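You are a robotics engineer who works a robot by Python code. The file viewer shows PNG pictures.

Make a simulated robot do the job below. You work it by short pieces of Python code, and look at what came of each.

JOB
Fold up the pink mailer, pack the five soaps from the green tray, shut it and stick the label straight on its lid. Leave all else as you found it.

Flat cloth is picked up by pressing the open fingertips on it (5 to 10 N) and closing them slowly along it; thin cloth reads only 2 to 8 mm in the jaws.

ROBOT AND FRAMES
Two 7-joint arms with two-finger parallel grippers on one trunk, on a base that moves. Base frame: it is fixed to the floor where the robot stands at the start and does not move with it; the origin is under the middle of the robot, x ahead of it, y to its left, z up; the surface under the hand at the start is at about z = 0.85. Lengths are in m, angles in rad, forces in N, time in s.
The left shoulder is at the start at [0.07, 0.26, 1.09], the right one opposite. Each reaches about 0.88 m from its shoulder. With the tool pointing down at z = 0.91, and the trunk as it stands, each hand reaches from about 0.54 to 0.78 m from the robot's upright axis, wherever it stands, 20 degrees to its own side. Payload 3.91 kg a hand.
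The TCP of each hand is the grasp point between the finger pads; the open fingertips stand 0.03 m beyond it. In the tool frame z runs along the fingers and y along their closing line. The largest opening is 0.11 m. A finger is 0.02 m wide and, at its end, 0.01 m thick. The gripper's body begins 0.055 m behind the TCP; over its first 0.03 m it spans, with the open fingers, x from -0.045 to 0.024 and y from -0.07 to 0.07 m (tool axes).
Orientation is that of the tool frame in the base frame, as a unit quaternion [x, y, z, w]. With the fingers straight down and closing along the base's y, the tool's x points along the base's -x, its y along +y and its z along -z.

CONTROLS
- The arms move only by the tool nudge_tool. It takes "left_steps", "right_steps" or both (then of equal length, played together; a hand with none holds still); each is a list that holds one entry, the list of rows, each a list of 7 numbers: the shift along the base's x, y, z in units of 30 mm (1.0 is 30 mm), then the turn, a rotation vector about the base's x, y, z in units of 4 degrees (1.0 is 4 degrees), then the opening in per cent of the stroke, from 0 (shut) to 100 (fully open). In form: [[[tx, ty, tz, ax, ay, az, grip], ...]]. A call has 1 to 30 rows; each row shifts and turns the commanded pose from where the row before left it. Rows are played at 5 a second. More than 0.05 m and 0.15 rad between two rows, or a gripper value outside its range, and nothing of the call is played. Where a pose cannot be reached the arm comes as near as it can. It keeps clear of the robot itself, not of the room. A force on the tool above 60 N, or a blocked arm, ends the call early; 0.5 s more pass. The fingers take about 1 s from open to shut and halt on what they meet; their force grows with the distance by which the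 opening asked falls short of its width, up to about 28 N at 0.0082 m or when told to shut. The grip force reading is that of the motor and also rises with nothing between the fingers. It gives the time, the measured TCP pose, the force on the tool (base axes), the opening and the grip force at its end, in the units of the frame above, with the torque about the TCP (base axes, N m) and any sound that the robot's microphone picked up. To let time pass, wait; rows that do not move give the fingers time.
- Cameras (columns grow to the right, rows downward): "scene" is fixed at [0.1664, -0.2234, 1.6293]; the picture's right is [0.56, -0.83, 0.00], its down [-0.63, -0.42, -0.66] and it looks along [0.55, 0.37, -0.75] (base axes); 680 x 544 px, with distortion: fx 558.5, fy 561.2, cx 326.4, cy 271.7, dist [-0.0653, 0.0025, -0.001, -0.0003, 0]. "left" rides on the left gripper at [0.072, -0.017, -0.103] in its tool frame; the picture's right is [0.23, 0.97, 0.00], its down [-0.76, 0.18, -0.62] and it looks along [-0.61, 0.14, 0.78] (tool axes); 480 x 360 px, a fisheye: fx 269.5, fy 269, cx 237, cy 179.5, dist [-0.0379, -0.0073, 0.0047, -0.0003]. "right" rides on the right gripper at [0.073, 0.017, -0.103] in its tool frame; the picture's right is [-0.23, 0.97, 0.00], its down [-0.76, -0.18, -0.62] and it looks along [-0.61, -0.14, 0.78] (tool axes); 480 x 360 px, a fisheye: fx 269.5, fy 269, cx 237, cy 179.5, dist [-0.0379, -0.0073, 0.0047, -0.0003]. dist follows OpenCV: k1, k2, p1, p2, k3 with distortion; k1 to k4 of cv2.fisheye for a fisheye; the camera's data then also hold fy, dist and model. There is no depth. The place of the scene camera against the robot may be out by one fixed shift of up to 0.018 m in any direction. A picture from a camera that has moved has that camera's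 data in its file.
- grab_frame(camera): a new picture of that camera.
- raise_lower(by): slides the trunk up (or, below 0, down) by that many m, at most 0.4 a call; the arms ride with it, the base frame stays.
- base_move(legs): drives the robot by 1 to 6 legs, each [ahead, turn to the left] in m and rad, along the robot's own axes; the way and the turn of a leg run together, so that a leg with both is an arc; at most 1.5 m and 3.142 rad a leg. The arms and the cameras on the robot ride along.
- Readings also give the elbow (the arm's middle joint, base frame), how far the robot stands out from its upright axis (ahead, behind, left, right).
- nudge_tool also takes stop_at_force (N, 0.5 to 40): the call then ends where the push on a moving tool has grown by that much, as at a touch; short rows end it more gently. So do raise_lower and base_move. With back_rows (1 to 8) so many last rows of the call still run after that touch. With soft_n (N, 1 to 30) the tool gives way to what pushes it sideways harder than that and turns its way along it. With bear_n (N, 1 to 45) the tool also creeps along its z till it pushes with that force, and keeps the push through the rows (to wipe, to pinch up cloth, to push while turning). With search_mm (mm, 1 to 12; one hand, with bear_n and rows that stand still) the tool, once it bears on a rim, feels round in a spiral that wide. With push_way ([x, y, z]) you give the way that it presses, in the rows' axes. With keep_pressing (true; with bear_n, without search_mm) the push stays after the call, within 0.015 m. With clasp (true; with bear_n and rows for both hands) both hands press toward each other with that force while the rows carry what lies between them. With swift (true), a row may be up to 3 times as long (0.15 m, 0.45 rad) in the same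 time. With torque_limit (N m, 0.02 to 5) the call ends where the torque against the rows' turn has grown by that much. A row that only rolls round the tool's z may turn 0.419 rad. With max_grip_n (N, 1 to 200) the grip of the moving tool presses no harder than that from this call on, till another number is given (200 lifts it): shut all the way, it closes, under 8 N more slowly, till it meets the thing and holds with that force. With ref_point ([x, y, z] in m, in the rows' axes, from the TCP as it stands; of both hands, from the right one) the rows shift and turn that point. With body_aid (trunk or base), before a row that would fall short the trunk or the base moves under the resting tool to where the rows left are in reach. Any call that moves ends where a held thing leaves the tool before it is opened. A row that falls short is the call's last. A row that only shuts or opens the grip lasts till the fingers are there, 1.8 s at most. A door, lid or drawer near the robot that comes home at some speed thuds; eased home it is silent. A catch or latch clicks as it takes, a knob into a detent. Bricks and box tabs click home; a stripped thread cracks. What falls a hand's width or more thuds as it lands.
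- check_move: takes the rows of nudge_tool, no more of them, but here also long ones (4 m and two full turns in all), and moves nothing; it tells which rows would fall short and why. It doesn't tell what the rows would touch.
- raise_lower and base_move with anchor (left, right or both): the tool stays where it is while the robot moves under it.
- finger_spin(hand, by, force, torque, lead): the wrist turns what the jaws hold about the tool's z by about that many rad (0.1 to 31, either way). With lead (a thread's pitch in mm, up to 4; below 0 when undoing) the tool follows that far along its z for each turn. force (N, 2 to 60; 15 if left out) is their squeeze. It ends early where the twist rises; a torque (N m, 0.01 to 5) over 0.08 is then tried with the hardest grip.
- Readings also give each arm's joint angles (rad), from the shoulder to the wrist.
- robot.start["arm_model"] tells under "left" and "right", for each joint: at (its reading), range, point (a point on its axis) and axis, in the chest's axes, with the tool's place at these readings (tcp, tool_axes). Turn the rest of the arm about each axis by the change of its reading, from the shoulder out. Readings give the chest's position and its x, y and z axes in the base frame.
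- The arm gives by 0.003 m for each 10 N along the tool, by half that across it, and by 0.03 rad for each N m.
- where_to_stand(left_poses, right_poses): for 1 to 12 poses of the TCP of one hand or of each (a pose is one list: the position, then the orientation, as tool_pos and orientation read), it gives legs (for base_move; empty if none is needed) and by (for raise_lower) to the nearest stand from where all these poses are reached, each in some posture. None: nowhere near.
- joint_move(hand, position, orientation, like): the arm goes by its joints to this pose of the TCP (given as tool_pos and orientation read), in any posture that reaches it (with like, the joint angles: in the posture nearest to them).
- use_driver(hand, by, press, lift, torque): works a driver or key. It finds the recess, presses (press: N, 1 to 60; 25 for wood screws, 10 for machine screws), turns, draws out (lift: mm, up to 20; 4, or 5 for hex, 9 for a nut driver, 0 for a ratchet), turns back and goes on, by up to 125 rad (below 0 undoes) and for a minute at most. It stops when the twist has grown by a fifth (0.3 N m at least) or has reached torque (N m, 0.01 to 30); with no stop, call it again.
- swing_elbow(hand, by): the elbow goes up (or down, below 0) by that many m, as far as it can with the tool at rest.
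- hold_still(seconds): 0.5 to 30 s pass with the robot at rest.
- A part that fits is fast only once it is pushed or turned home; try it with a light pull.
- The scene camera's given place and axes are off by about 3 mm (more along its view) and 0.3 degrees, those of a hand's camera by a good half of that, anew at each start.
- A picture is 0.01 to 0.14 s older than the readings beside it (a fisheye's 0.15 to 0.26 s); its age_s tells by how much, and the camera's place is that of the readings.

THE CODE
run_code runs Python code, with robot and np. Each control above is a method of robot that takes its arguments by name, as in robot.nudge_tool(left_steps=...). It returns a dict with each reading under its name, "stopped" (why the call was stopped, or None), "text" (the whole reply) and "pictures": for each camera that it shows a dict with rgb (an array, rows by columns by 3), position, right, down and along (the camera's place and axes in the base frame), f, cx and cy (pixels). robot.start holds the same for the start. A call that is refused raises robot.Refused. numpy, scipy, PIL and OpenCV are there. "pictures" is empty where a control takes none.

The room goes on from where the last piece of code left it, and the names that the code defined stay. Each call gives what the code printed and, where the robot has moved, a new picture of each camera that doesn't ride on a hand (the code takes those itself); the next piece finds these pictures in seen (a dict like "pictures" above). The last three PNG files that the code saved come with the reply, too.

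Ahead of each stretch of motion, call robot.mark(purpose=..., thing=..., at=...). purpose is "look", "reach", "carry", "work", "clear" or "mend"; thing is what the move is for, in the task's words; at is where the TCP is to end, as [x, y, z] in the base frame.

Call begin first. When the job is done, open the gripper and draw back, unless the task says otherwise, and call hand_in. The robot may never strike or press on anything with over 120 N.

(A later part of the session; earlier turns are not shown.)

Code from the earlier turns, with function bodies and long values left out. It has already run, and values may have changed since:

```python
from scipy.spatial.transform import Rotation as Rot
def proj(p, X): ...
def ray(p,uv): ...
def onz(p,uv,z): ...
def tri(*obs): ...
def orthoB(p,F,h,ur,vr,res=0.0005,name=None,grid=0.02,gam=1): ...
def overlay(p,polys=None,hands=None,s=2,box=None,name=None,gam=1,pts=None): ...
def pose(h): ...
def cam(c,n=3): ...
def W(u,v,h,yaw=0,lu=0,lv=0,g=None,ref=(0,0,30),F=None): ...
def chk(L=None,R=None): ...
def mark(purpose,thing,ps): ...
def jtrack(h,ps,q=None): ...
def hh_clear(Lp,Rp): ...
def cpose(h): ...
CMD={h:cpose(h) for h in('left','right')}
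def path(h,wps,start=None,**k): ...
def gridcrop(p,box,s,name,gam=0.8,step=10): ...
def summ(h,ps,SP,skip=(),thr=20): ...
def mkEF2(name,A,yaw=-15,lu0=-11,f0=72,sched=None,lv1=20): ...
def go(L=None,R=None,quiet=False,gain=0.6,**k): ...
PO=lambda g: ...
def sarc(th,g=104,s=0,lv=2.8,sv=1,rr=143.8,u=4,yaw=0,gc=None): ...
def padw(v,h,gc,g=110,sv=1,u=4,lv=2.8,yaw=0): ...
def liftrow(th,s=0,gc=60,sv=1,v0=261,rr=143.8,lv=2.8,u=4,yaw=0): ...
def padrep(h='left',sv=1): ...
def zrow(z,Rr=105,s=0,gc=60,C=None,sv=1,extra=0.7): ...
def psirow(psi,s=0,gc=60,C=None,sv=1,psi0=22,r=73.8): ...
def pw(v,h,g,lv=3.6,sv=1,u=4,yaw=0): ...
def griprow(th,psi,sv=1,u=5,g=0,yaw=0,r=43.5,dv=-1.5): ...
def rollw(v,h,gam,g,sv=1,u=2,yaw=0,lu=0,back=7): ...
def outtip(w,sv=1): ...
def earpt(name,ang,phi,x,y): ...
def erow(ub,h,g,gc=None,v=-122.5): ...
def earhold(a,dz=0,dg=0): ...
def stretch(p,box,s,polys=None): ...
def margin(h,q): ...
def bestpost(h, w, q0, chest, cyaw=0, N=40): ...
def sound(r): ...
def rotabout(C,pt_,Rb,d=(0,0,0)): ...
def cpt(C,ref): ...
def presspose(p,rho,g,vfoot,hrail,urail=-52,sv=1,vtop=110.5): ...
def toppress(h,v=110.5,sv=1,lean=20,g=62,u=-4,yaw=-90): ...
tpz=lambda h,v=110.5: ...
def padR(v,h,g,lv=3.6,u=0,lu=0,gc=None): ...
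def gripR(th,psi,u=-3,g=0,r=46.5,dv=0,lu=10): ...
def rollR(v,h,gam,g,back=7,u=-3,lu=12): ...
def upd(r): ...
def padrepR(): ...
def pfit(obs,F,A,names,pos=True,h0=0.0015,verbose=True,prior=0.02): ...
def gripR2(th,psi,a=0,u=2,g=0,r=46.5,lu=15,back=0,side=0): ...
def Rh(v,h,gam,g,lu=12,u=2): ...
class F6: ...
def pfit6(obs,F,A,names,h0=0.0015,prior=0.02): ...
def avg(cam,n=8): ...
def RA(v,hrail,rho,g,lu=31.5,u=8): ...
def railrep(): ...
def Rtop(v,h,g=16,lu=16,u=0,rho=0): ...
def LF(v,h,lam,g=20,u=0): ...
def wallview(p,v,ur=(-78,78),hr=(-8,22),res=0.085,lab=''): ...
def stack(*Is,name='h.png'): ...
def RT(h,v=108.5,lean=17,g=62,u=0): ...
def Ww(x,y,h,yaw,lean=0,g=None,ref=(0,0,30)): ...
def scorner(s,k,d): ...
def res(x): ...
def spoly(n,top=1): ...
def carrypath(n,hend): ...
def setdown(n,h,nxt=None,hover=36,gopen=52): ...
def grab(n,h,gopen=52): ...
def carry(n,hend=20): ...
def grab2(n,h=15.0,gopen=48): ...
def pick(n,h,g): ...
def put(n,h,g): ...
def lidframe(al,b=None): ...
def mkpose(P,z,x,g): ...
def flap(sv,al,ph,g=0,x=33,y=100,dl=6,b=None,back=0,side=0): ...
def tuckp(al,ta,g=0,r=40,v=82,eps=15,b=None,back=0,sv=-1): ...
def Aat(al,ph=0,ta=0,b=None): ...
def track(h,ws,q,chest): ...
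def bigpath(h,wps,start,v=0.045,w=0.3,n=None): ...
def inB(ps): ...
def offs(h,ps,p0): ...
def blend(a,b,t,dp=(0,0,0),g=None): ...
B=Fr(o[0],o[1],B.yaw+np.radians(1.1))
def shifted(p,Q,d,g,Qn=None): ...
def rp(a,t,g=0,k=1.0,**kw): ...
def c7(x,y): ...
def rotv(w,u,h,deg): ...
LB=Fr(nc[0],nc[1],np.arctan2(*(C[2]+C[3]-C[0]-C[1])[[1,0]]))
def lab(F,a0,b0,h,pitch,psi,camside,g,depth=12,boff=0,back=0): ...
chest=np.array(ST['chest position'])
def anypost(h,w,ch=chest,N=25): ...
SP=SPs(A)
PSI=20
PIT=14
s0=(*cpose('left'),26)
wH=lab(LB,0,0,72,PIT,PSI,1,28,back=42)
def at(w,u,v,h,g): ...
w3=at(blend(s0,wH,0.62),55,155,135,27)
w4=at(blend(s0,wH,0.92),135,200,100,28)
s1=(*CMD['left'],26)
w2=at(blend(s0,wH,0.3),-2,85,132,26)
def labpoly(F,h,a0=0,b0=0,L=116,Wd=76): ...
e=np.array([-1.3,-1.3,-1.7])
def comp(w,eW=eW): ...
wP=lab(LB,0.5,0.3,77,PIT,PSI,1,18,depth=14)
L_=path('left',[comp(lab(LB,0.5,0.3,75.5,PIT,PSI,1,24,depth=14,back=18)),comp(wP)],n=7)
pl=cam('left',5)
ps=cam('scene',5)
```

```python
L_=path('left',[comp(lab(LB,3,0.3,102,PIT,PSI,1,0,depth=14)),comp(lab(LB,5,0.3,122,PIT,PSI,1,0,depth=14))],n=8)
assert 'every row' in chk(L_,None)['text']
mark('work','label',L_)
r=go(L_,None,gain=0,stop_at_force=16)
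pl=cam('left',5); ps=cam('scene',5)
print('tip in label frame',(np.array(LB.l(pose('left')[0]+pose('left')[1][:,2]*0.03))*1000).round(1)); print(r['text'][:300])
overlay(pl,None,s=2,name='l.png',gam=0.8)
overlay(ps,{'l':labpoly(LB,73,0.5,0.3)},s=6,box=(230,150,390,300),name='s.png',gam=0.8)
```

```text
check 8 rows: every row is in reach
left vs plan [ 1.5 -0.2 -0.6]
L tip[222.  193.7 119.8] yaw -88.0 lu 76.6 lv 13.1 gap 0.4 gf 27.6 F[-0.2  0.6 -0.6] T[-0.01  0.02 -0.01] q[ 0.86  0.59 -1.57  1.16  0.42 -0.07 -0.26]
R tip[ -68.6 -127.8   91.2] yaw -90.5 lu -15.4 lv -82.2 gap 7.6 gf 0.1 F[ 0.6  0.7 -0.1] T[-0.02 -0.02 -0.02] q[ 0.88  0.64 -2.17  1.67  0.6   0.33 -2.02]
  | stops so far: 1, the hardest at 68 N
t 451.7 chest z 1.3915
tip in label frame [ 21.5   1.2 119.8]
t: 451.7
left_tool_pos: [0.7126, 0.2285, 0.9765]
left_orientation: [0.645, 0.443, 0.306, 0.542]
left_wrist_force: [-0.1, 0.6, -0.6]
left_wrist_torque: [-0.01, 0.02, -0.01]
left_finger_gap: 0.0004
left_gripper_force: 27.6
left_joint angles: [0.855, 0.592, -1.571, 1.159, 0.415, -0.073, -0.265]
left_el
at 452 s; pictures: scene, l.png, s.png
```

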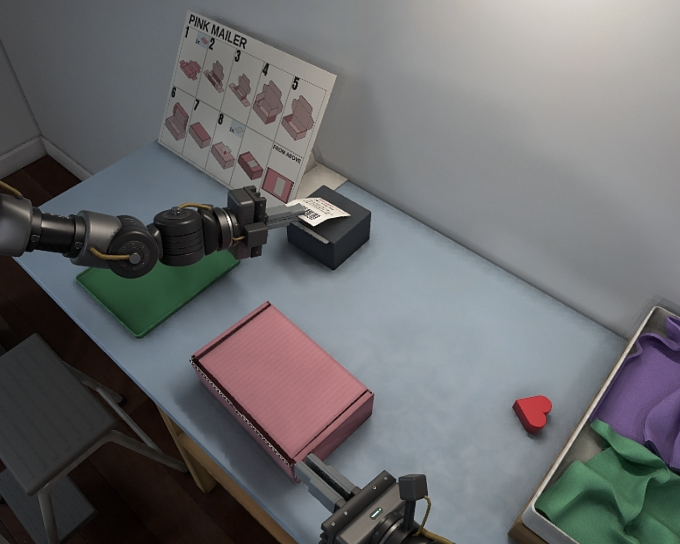

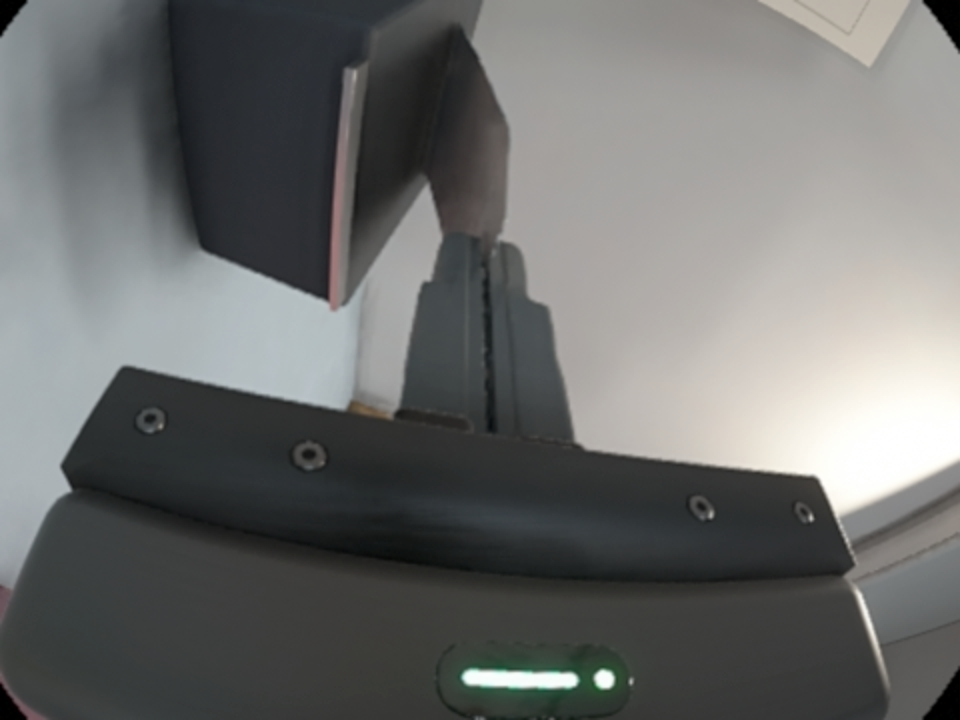

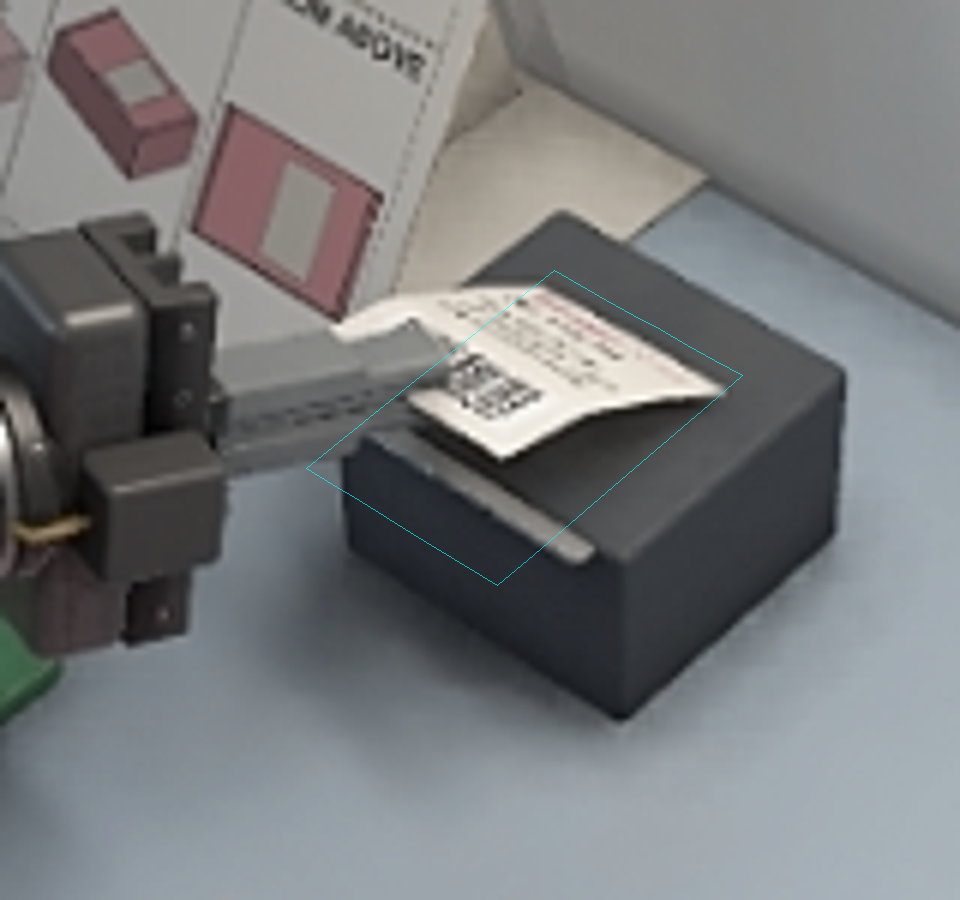

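```python
print(((pose('left')[1].T@(LB.w(np.array([0.0055,0.0003,0.1234]))-pose('left')[0]))*1000).round(1))
wa=lab(LB,2,0.3,155,13,PSI,1,0,depth=14); wb=lab(B,150,160,178,11,PSI,1,0,depth=14); wc=lab(B,30,45,178,8,PSI,1,0,depth=14); wd=lab(B,-36,0,165,6,PSI,1,0,depth=14)
L_=path('left',[wa,wb,wc,wd],v=0.024,w=0.1)
print(len(L_),summ('left',L_,SP,thr=40),hh_clear(L_,[(*cpose('right'),8)]*len(L_)))
assert 'every row' in chk(L_,None)['text']
mark('carry','label',L_)
r=go(L_,None,gain=1.0)
pl=cam('left',5); ps=cam('scene',5); pr=cam('right',5)
overlay(pl,None,s=2,name='l.png',gam=0.8); overlay(pr,None,s=2,name='r.png',gam=0.8)
gridcrop(ps,(180,270,390,490),5,'s.png',0.8)
```

```text
[-6.4 -0.3 14.8]
17 {} (np.float64(132.8), 'tip', 'tip')
check 17 rows: every row is in reach
left vs plan [ 0.7 -2.5  0.3]
L tip[-21.3  -2.4 163.7] yaw -89.7 lu 83.8 lv 19.7 gap 0.4 gf 27.7 F[ 0.3  0.6 -0.5] T[0.01 0.   0.02] q[ 0.46  0.65 -1.7   2.01  0.99 -0.3  -1.12]
R tip[ -68.7 -127.9   91.1] yaw -91.0 lu -15.1 lv -82.2 gap 7.6 gf 0.1 F[ 0.5 -0.7  0.6] T[-0.03 -0.02 -0.01] q[ 0.88  0.64 -2.17  1.67  0.6   0.33 -2.02]
  | stops so far: 1, the hardest at 68 N
t 455.6 chest z 1.3918
at 456 s; pictures: scene, l.png, r.png, s.png
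```

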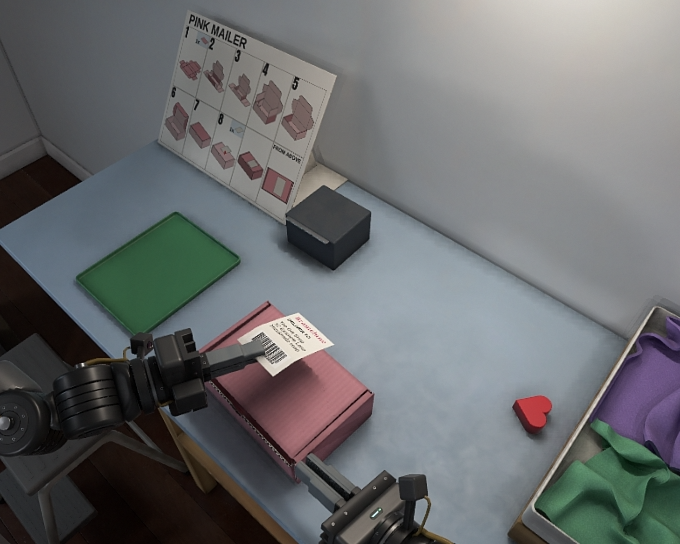

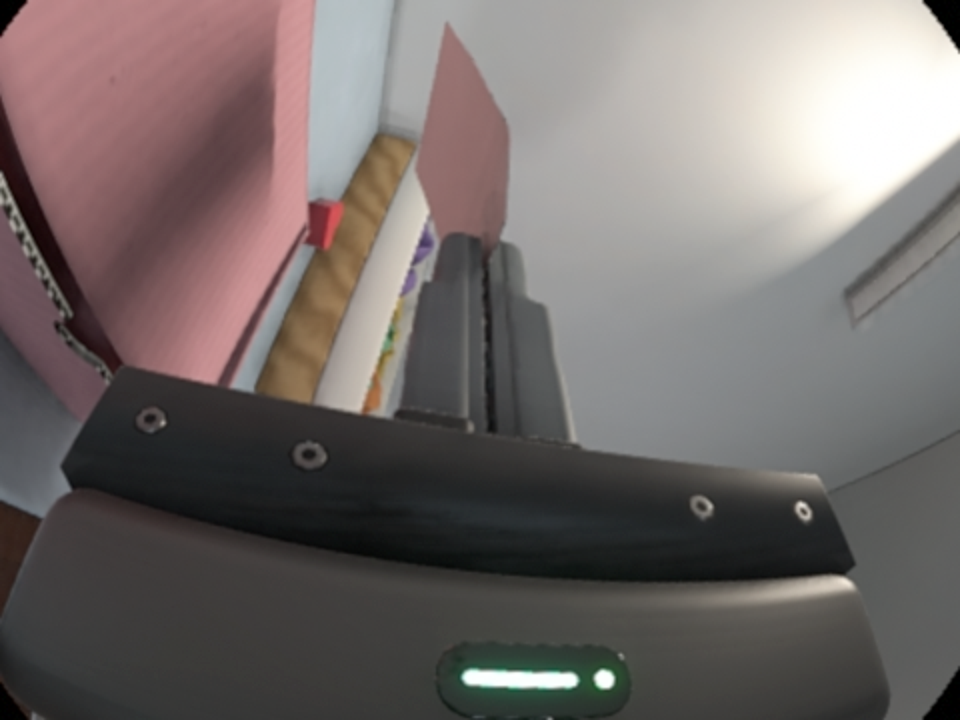

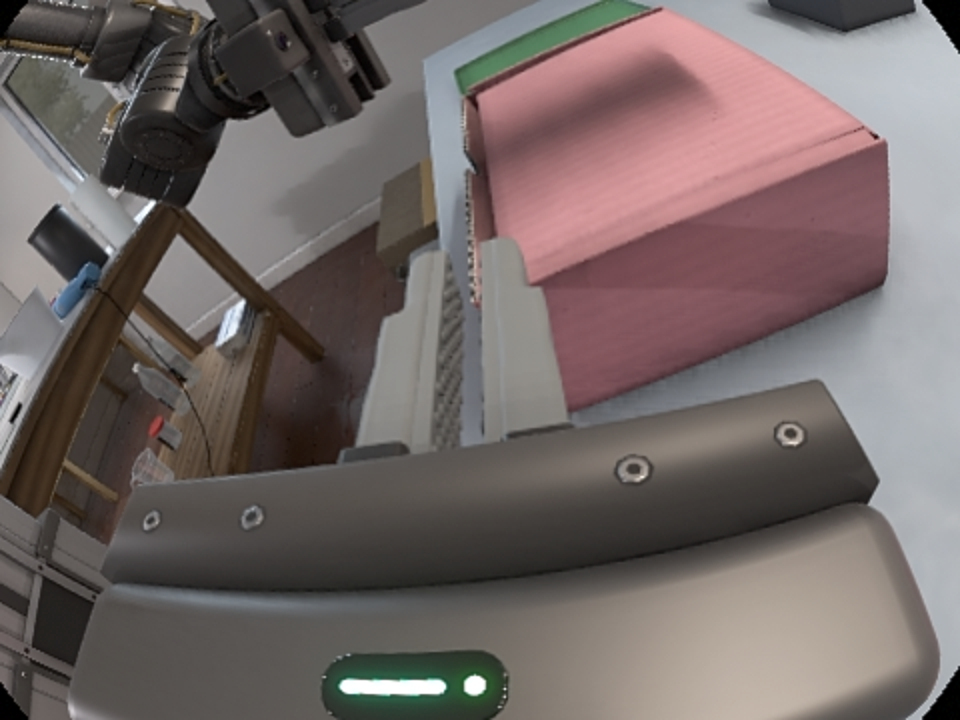

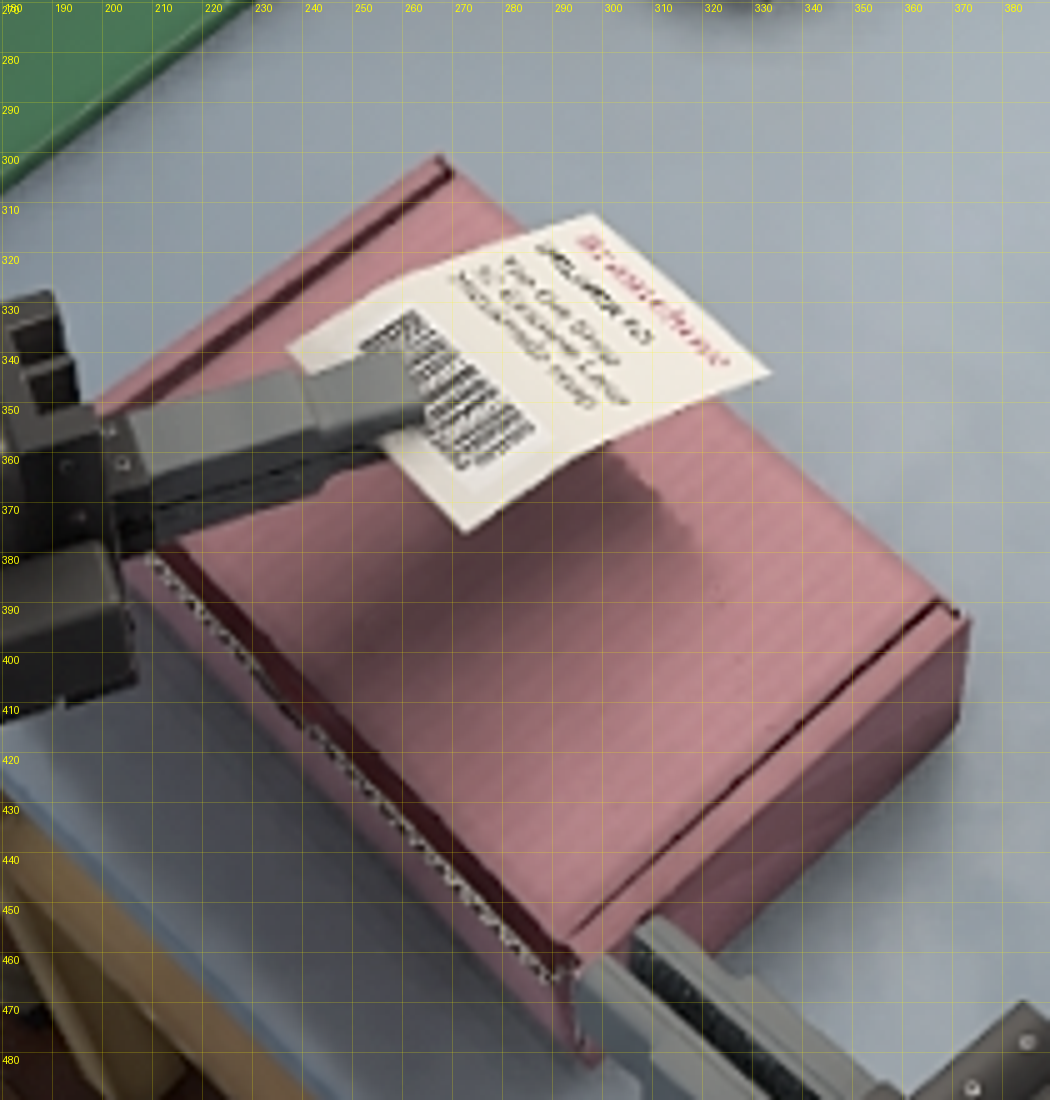

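```python
def T3(a,b):
    X=tri(a,b); return X[0] if isinstance(X,tuple) else X
def inb(X): return (np.array(B.l(X))*1000).round(1)
pts={}
for n,a,b in[('FL',(223.3,10.5),(298,312)),('FR',(208.3,84),(334.3,344)),('KL',(254.5,63),(257,326))]:
    X=T3((pl,a),(ps,b)); pts[n]=X; print(n,inb(X),proj(pl,X).round(1),proj(ps,X).round(1))
p,Q=pose('left'); 
for n,b in[('NL',(236.5,339)),('NR',(272.5,376.7)),('KL2',(257,326)),('KR',(293,362))]:
    d=ray(ps,b)[0]; o=ps['position']; s=((p-o)@Q[:,1])/(d@Q[:,1]); pts[n]=o+s*d; print(n,inb(pts[n]))
print('lid',[inb(onz(ps,uv,0.85+hh)).tolist() for uv,hh in[((270.5,305),0.0707),((366.5,389),0.0707),((293.5,456.5),0.069),((198.5,360.9),0.069)]])
print('strips',[inb(onz(ps,uv,0.85+0.0724)).tolist() for uv in[(266.5,300.5),(199,349.5),(373.5,393),(318,443)]])
orthoB(ps,B,0.0705,(-100,100),(-130,130),0.25,'o.png',10,0.8) if False else None
```

```text
FL [ 68.6  33.1 126.4] [223.   10.7] [297.9 311.8]
FR [ 68.9 -43.1 126.7] [207.5  84.7] [334.3 343.3]
KL [ -2.2  36.2 158.3] [252.2  64.6] [256.8 324.9]
NL [-38.9  32.4 165.5]
NR [-41.  -44.4 166.1]
KL2 [ -4.4  32.6 161.7]
KR [ -6.5 -44.  162.3]
lid [[72.0, 106.5, 70.7], [74.7, -104.3, 70.7], [-66.8, -107.1, 69.0], [-72.7, 100.8, 69.0]]
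strips [[72.4, 116.9, 72.4], [-61.3, 114.6, 72.4], [76.6, -116.2, 72.4], [-31.5, -116.7, 72.4]]
at 456 s; pictures: none, as the robot has not moved
```

```python
orthoB(ps,B,0.0705,(-0.1,0.1),(-0.135,0.135),0.00025,'o1.png',0.01,0.8)
orthoB(pr,B,0.0705,(-0.1,0.1),(-0.135,0.135),0.00025,'o2.png',0.01,0.8)
orthoB(pl,B,0.0705,(-0.1,0.1),(-0.135,0.135),0.00025,'o3.png',0.01,0.8)
```

```text
at 456 s; pictures: o1.png, o2.png, o3.png
```

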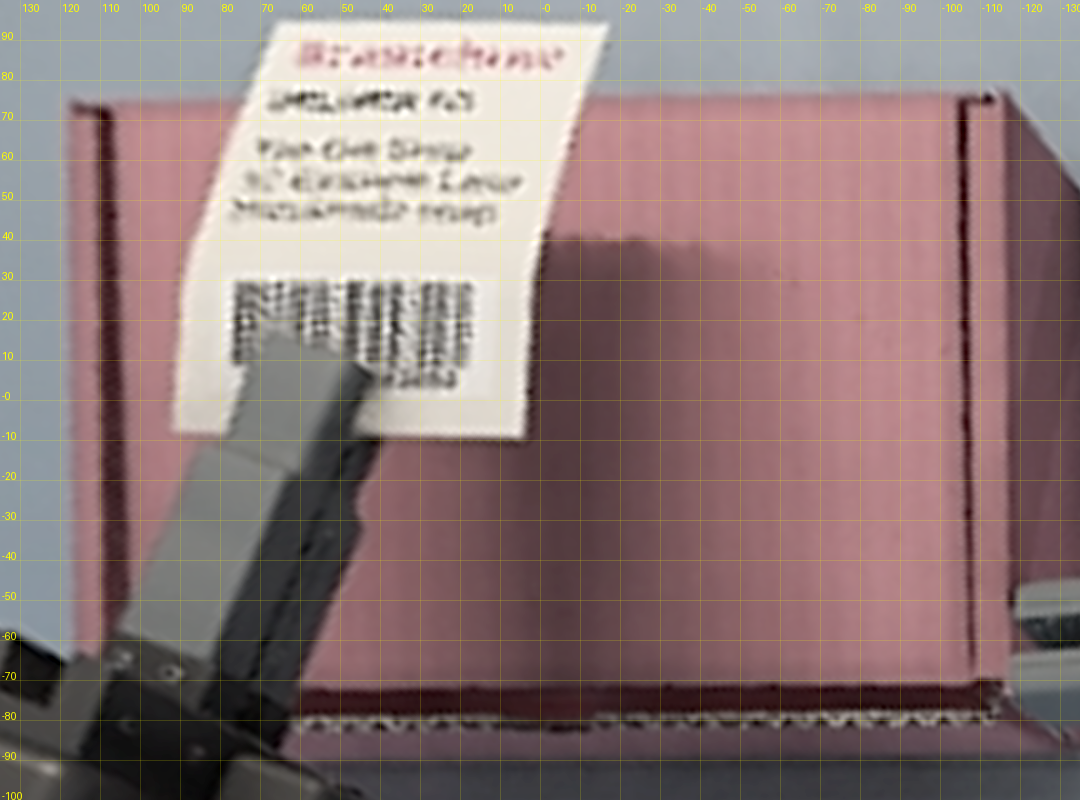

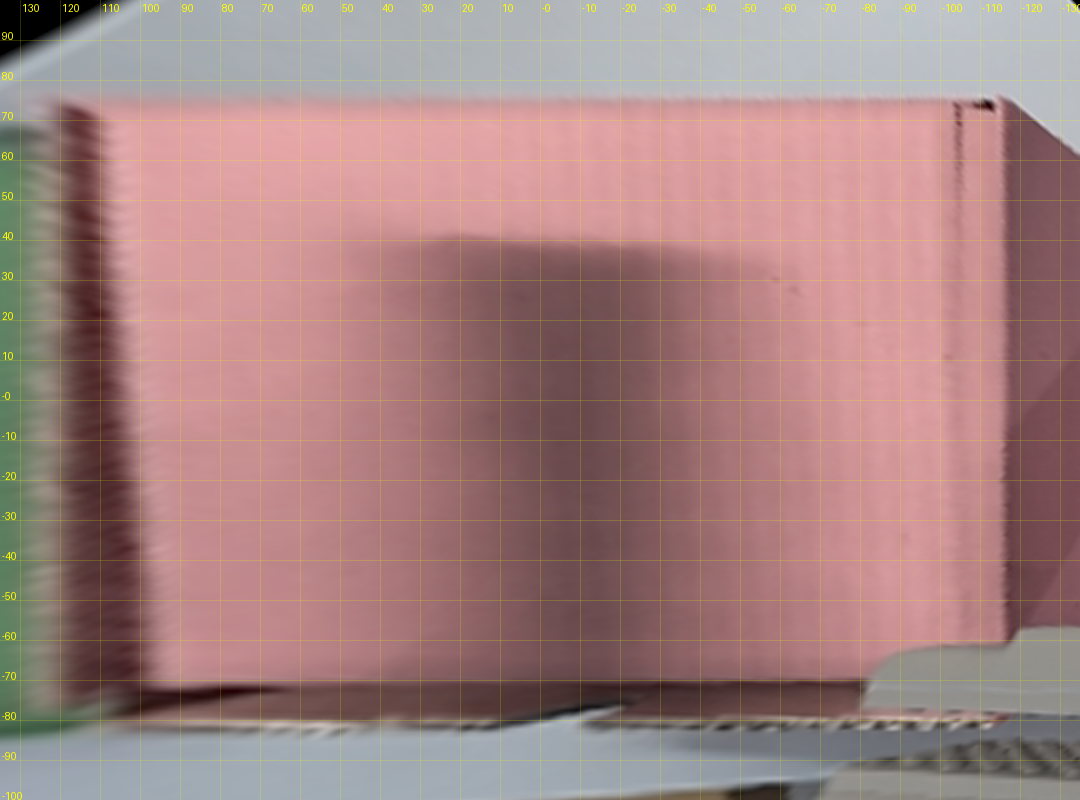

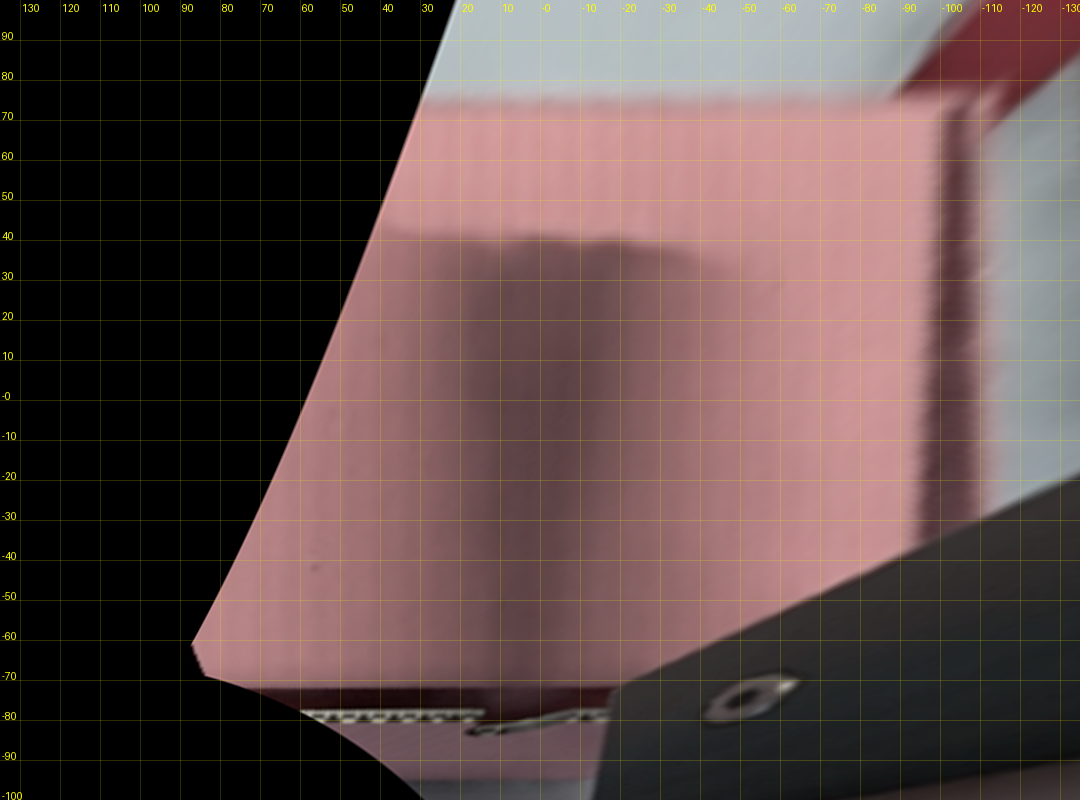

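```python
pm,Qm=pose('left'); Nm=(pts['NL']+pts['NR'])/2; Nm=Nm+B.R@np.array([0,0.0004,0])
nz=B.R.T@Qm[:,1]; th0=np.degrees(np.arctan2(nz[0],nz[2])); roll0=np.degrees(np.arctan2(nz[1],nz[2])); print('tab pitch',th0,'roll',roll0,inb(Nm))
def labhand(u,v,h,th,dyaw=1.0,g=0):
    """hand pose that puts the label's near edge middle at (u,v,h), tab pitched th"""
    Rm=B.R@Rot.from_euler('z',dyaw,degrees=True).as_matrix()@Rot.from_euler('y',th-th0,degrees=True).as_matrix()@Rot.from_euler('x',roll0,degrees=True).as_matrix()@B.R.T
    return (B.w(np.array([u,v,h])/1000.)+Rm@(pm-Nm),Rm@Qm,g)
UF=60.3; HL=70.7
def drape(beta,th,lift=0,**k):
    u=UF-80.9*np.cos(np.radians(beta))-35.8*np.cos(np.radians(th)); h=HL+lift+80.9*np.sin(np.radians(beta))+35.8*np.sin(np.radians(th))
    return labhand(u,-0.4,h,th,**k)
wpre=drape(25.3,th0,lift=8); inB([wpre,drape(9.2,12)])
r0=(*cpose('right'),8); CMD['right']=cpose('right')
rH=W(53,0,125,180,0,0,30)
r1=at(blend(r0,rH,0.08),-62,-140,115,10); r2=at(blend(r0,rH,0.4),-15,-125,150,18); r3=at(blend(r0,rH,0.8),40,-55,152,26)
R_=path('right',[r1,r2,r3,rH],start=r0,v=0.03,w=0.135)
L_=path('left',[wpre],n=10); L_=L_+[L_[-1]]*(len(R_)-len(L_))
print(len(R_),summ('right',R_,SP,thr=30),summ('left',L_,SP,thr=30),hh_clear(L_,R_))
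print(hh_clear([drape(9.2,12,g=12)],[W(53,0,72,180,0,0,30)]),summ('left',[drape(9.2,12,g=12)],SP,thr=30))
c=chk(L_,R_); q,e=jtrack('right',R_); print(q,margin('right',q).round(2))
for x in track('right',[rH,W(53,0,70,180,0,0,30),W(0,0,70,180,0,0,30),W(-40,0,70,180,0,0,30)],q,chest): print(x)
```

```text
tab pitch 6.336074623813033 roll 0.30055857720377344 [-39.9  -5.6 165.8]
[-29.9   3.1 115.2] [ 0.94 -0.32 -0.1 ] [ 0.32  0.95 -0.04] 0
[-36.3   3.1  87.2] [ 0.93 -0.32 -0.2 ] [ 0.31  0.95 -0.07] 0
16 {'f': (29.8, 'tip', 0), 'eFR': (28.4, 'tip', 0), 'sR': (23.3, 'tip', 0), 'aR': (23.3, 'tip', 0), 'iR': (29.1, 'tip', 0)} {'f': (28.8, 'body', 7)} (np.float64(66.1), 'tip', 'tip')
(np.float64(73.0), 'tip', 'fin') {'f': (4.1, 'fin', 0), 'lid': (2.8, 'tip', 0), 'tuck': (4.2, 'fin', 0)}
check 16 rows: every row is in reach
[ 1.56 -0.29 -2.13  1.06 -1.06  0.25  0.07] [1.41 0.11 0.44 1.03 0.41 1.76 2.93]
(np.float64(0.12), [1.5, -0.3, -2.1, 1.0, -1.1, 0.2, 0.0])
(np.float64(0.08), [1.4, -0.3, -2.1, 0.9, -1.1, 0.2, -0.1])
(np.float64(0.14), [1.3, -0.3, -1.9, 1.1, -1.2, -0.1, 0.0])
(np.float64(0.15), [1.3, -0.3, -1.9, 1.2, -1.3, -0.2, 0.1])
at 456 s; pictures: scene
```

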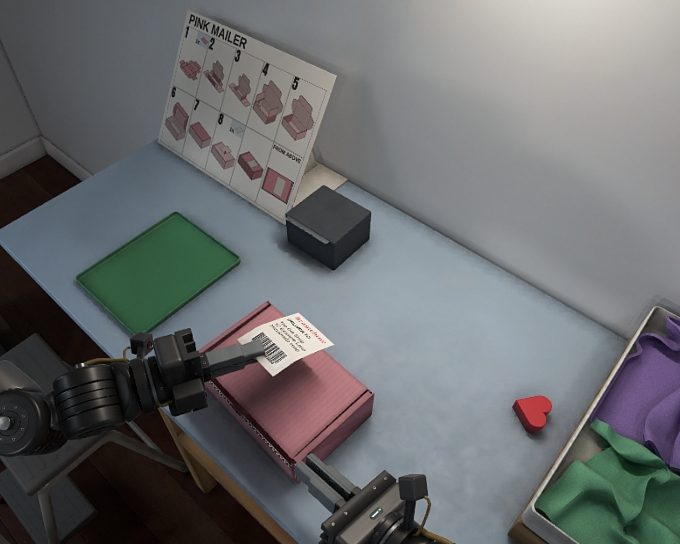

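```python
def Wp(u,v,h,az,lean,g):
    """fingertips level; camera side points az deg left of +u; hand leans away from the camera side"""
    a=np.radians(az); t=np.radians(lean); f=np.array([np.cos(a),np.sin(a),0]); up=np.array([0,0,1.])
    z=-np.cos(t)*up+np.sin(t)*f; x=np.cos(t)*f+np.sin(t)*up
    R=B.R@np.c_[x,np.cross(z,x),z]; return (B.w(np.array([u,v,h])/1000.)-R[:,2]*0.03,R,g)
for az,ln in[(0,0),(0,10),(15,10),(20,15),(30,15),(90,15)]:
    print(az,ln,[x for x in track('right',[Wp(53,0,125,az,ln,30),Wp(53,0,72,az,ln,30),Wp(-38,0,72,az,ln,30)],q,chest)][1:])
```

```text
0 0 [(np.float64(0.09), [1.4, -0.3, -2.1, 0.9, -1.1, 0.2, -0.1]), (np.float64(0.15), [1.3, -0.3, -1.9, 1.2, -1.3, -0.1, 0.1])]
0 10 [(np.float64(0.12), [1.4, -0.3, -2.0, 1.0, -1.1, -0.1, 0.0]), (np.float64(0.12), [1.3, -0.3, -1.9, 1.3, -1.3, -0.4, 0.3])]
15 10 [(np.float64(0.15), [1.4, -0.3, -2.1, 1.1, -1.1, -0.1, -0.2]), (np.float64(0.15), [1.3, -0.2, -1.9, 1.4, -1.3, -0.4, 0.0])]
20 15 [(np.float64(0.19), [1.4, -0.2, -2.0, 1.2, -1.0, -0.3, -0.2]), (np.float64(0.18), [1.3, -0.2, -1.9, 1.4, -1.3, -0.5, -0.0])]
30 15 [(np.float64(0.21), [1.4, -0.2, -2.1, 1.3, -1.0, -0.2, -0.4]), (np.float64(0.21), [1.3, -0.2, -1.9, 1.5, -1.2, -0.5, -0.2])]
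90 15 [(np.float64(0.15), [1.6, -0.2, -2.4, 1.3, -0.5, 0.1, -1.3]), (np.float64(0.2), [1.6, -0.2, -2.3, 1.6, -0.6, -0.1, -1.2])]
at 456 s; pictures: none, as the robot has not moved
```

```python
L_=path('left',[wpre],n=13); L_=L_+[L_[-1]]*(len(R_)-len(L_))
assert 'every row' in chk(L_,R_)['text']
mark('carry','label',L_)
r=go(L_,R_,gain=1.0)
pl=cam('left',5); ps=cam('scene',5); pr=cam('right',5)
overlay(pl,None,s=2,name='l.png',gam=0.8); overlay(pr,{'t':labpoly(B,70.7,-56.3,-0.4,116.7,76.5)},s=2.5,name='r.png',gam=0.9)
gridcrop(ps,(180,270,390,490),5,'s.png',0.8)
```

```text
check 16 rows: every row is in reach
left vs plan [0.6 1.2 0. ]
right vs plan [-0.3  1.9  0. ]
L tip[-29.3   4.3 115.2] yaw -90.1 lu 83.7 lv 18.6 gap 0.2 gf 27.9 F[ 0.3 -0.5  0. ] T[-0.03 -0.01  0.02] q[ 0.41  0.61 -1.72  1.86  1.02 -0.21 -1.06]
R tip[ 52.6   1.8 125. ] yaw -179.8 lu -0.1 lv 0.2 gap 30.3 gf 0.1 F[-0.1  0.3 -0.5] T[-0.01 -0.02 -0.01] q[ 1.52 -0.29 -2.05  1.01 -1.14  0.2   0.  ]
  | stops so far: 1, the hardest at 68 N
t 459.7 chest z 1.392
at 460 s; pictures: scene, l.png, r.png, s.png
```

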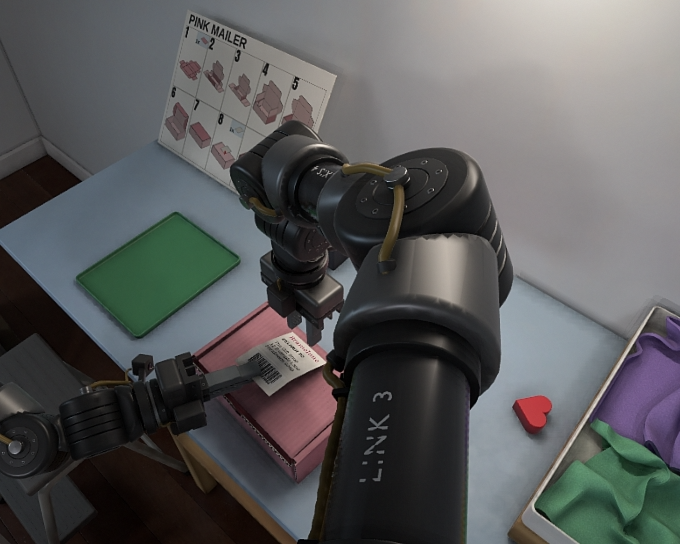

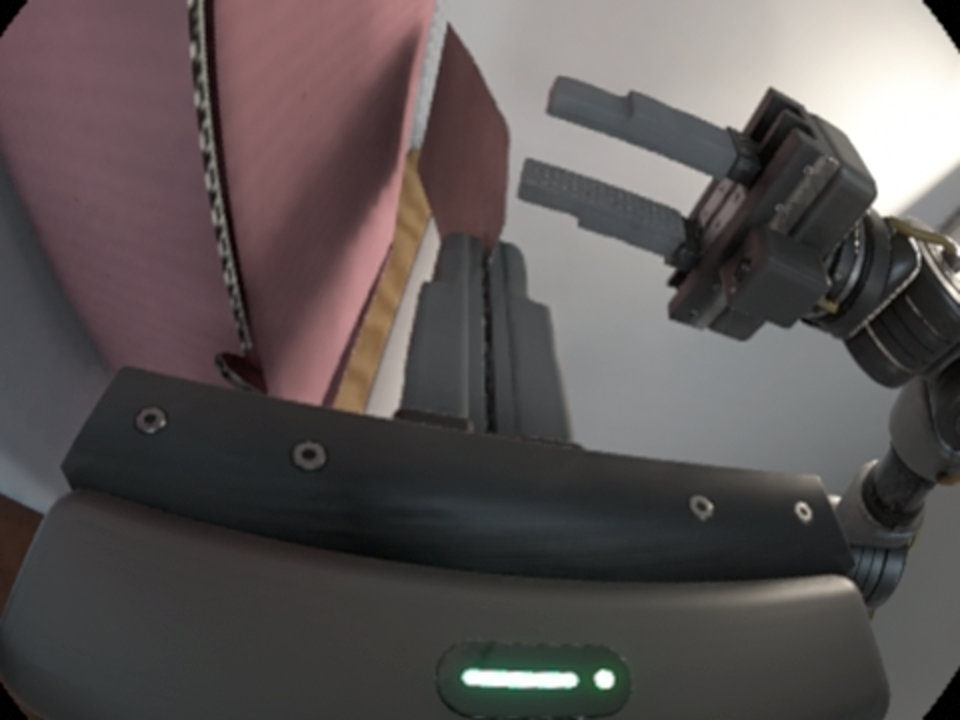

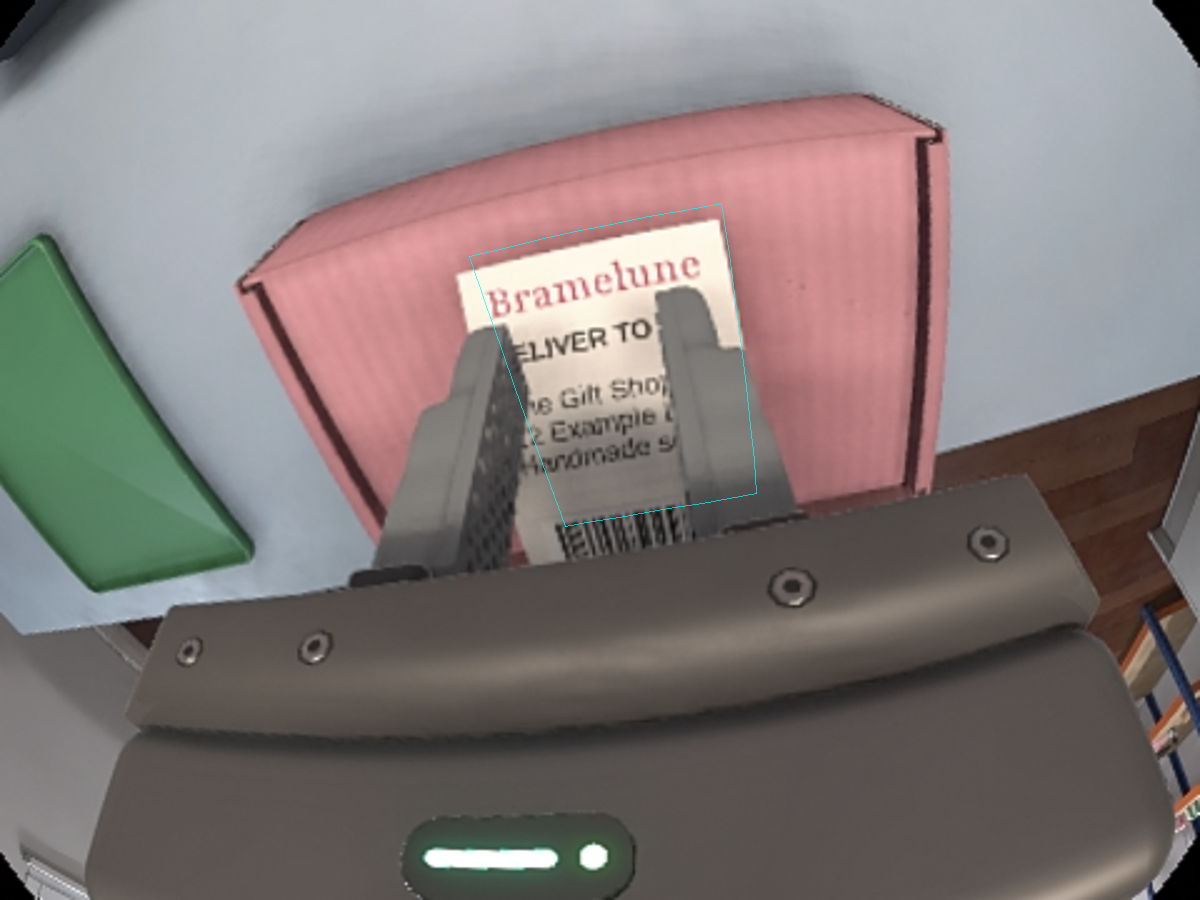

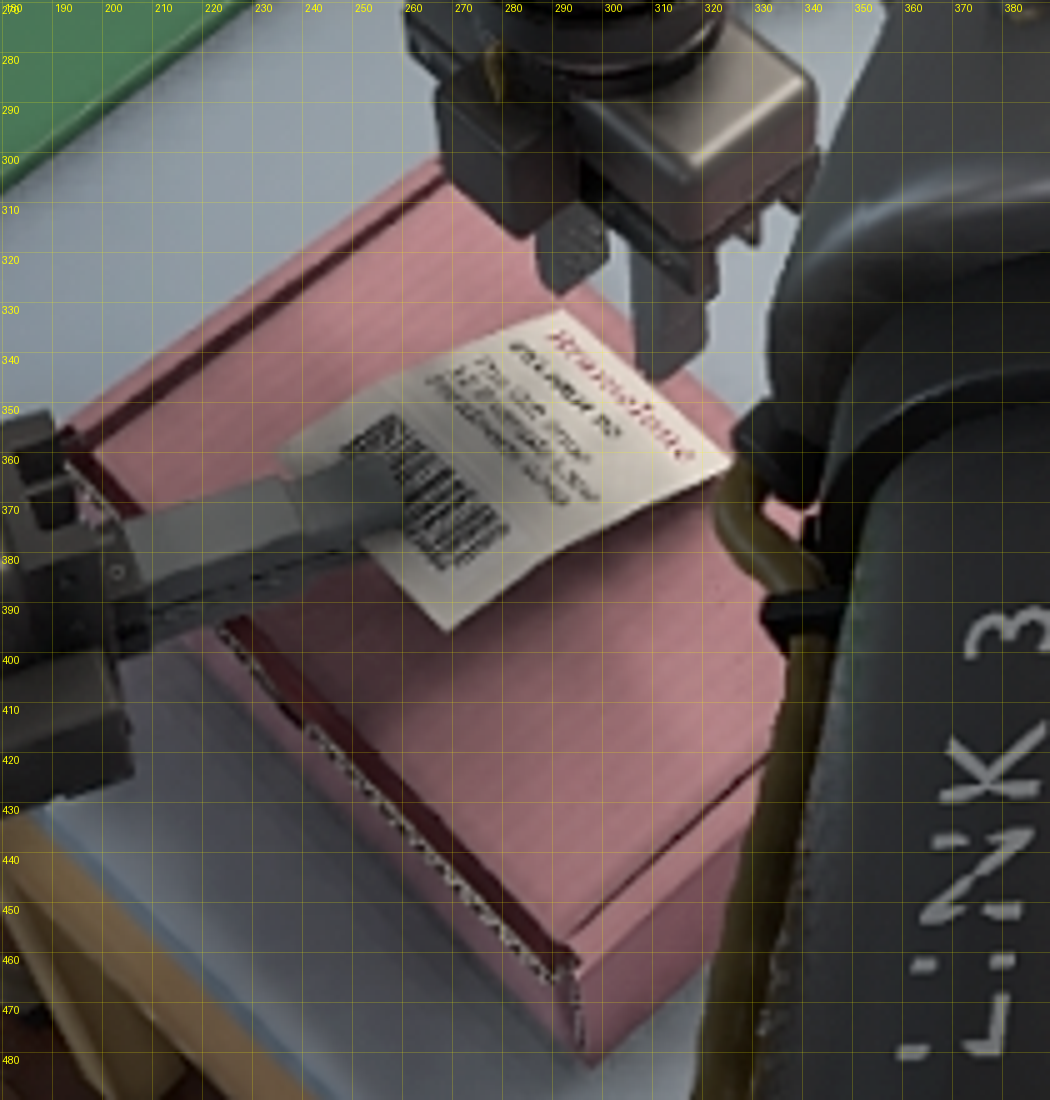

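```python
def c25(x,y): return (x/2.5-0.5,y/2.5-0.5)
FLp=T3((pr,c25(457,274)),(ps,(291.7,331.3))); FRp=T3((pr,c25(719,218)),(ps,(326.5,361.8)))
FL2=T3((pr,c25(457,274)),(pl,(223.3,10.5))); FR2=T3((pr,c25(719,218)),(pl,(208.3,84)))
print(inb(FLp),inb(FRp),inb(FL2),inb(FR2))
for hh in(0.0787,): print([inb(onz(pr,c25(*x),0.85+hh)) for x in[(457,274),(719,218)]])
print('lid back corners',[inb(onz(pr,c25(*x),0.85+0.0707)) for x in[(262,282),(917,135)]],'strip outer',[inb(onz(pr,c25(*x),0.85+0.0724)) for x in[(236,287),(946,130),(375,540),(932,485)]])
orthoB(pr,B,0.0707,(-0.09,0.1),(-0.135,0.135),0.00025,'o2.png',0.01,0.9)
```

```text
[59.3 40.4 79.2] [ 60.  -36.4  80.7] [59.6 40.4 80.4] [ 60.4 -35.4  80.8]
[array([58.9, 41. , 78.7]), array([ 59. , -36.4,  78.7])]
lid back corners [array([ 73.3, 108.9,  70.7]), array([  75. , -103.2,   70.7])] strip outer [array([ 75.4, 118.4,  72.4]), array([  76.6, -112.9,   72.4]), array([-46. , 117.8,  72.4]), array([ -69.6, -114.3,   72.4])]
at 460 s; pictures: o2.png
```

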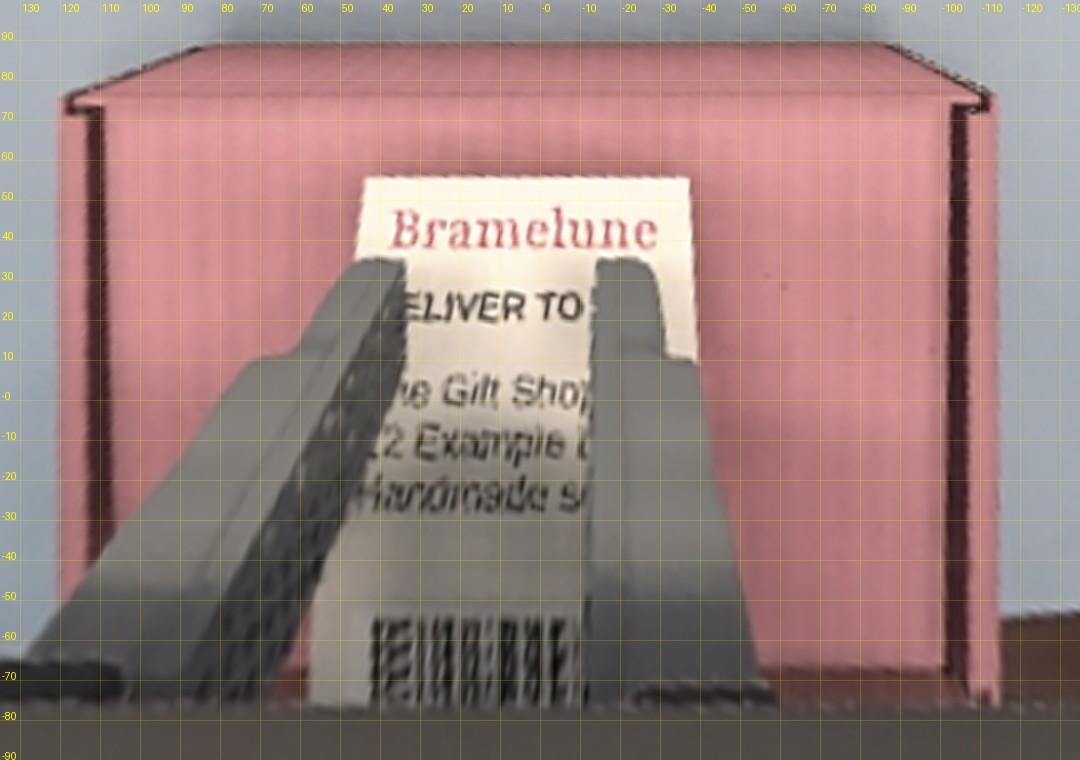

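```python
seq=[(25.3,th0,6.3),(25.3,th0,3),(25.0,th0+0.1,-0.5),(22.3,7.3,-0.6),(19,8.5,-0.5),(15.6,9.8,-0.3),(12.5,11,0),(10.3,11.7,0.3),(9.4,12,0.5)]
dv=B.R@np.array([0,0.0008,0])
L_=[(w[0]+dv,w[1],0) for w in [drape(b,t,lift=l) for b,t,l in seq]]
hs=[123,118,111,103,95,88,82.5,79.5,78.5]
R_=[W(53,1.8,h,180,0,0,30) for h in hs]
print(hh_clear(L_,R_),summ('left',L_[-1:],SP,thr=20))
assert 'every row' in chk(L_,R_)['text']
mark('carry','label',L_)
r=go(L_,R_,gain=0,stop_at_force=6)
pl=cam('left',5); ps=cam('scene',5); pr=cam('right',5)
overlay(pl,None,s=2,name='l.png',gam=0.7); orthoB(pr,B,0.0707,(-0.09,0.1),(-0.135,0.135),0.0003,'o2.png',0.01,0.9)
overlay(ps,None,s=6,box=(180,290,350,450),name='s.png',gam=0.7)
```

```text
(np.float64(68.7), 'tip', 'tip') {'f': (10.9, 'fin', 0), 'lid': (9.3, 'tip', 0), 'tuck': (11.0, 'fin', 0)}
check 9 rows: every row is in reach
left vs plan [-1.3 -0.2 -0.2]
right vs plan [-0.6 -1.6  0. ]
L tip[-37.5   3.8  88. ] yaw -89.7 lu 78.6 lv 18.6 gap 0.2 gf 28.1 F[ 0.1  0.7 -0.5] T[-0.04 -0.01  0.  ] q[ 0.39  0.62 -1.72  1.83  0.97 -0.26 -0.99]
R tip[52.6  0.3 78.5] yaw 179.8 lu 0.3 lv -0.2 gap 30.3 gf 0.1 F[-0.3  0.7 -1.1] T[ 0.01 -0.02 -0.02] q[ 1.42 -0.31 -2.11  0.91 -1.09  0.17 -0.04]
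  | stops so far: 1, the hardest at 68 N
t 462.3 chest z 1.392
at 462 s; pictures: scene, l.png, o2.png, s.png
```

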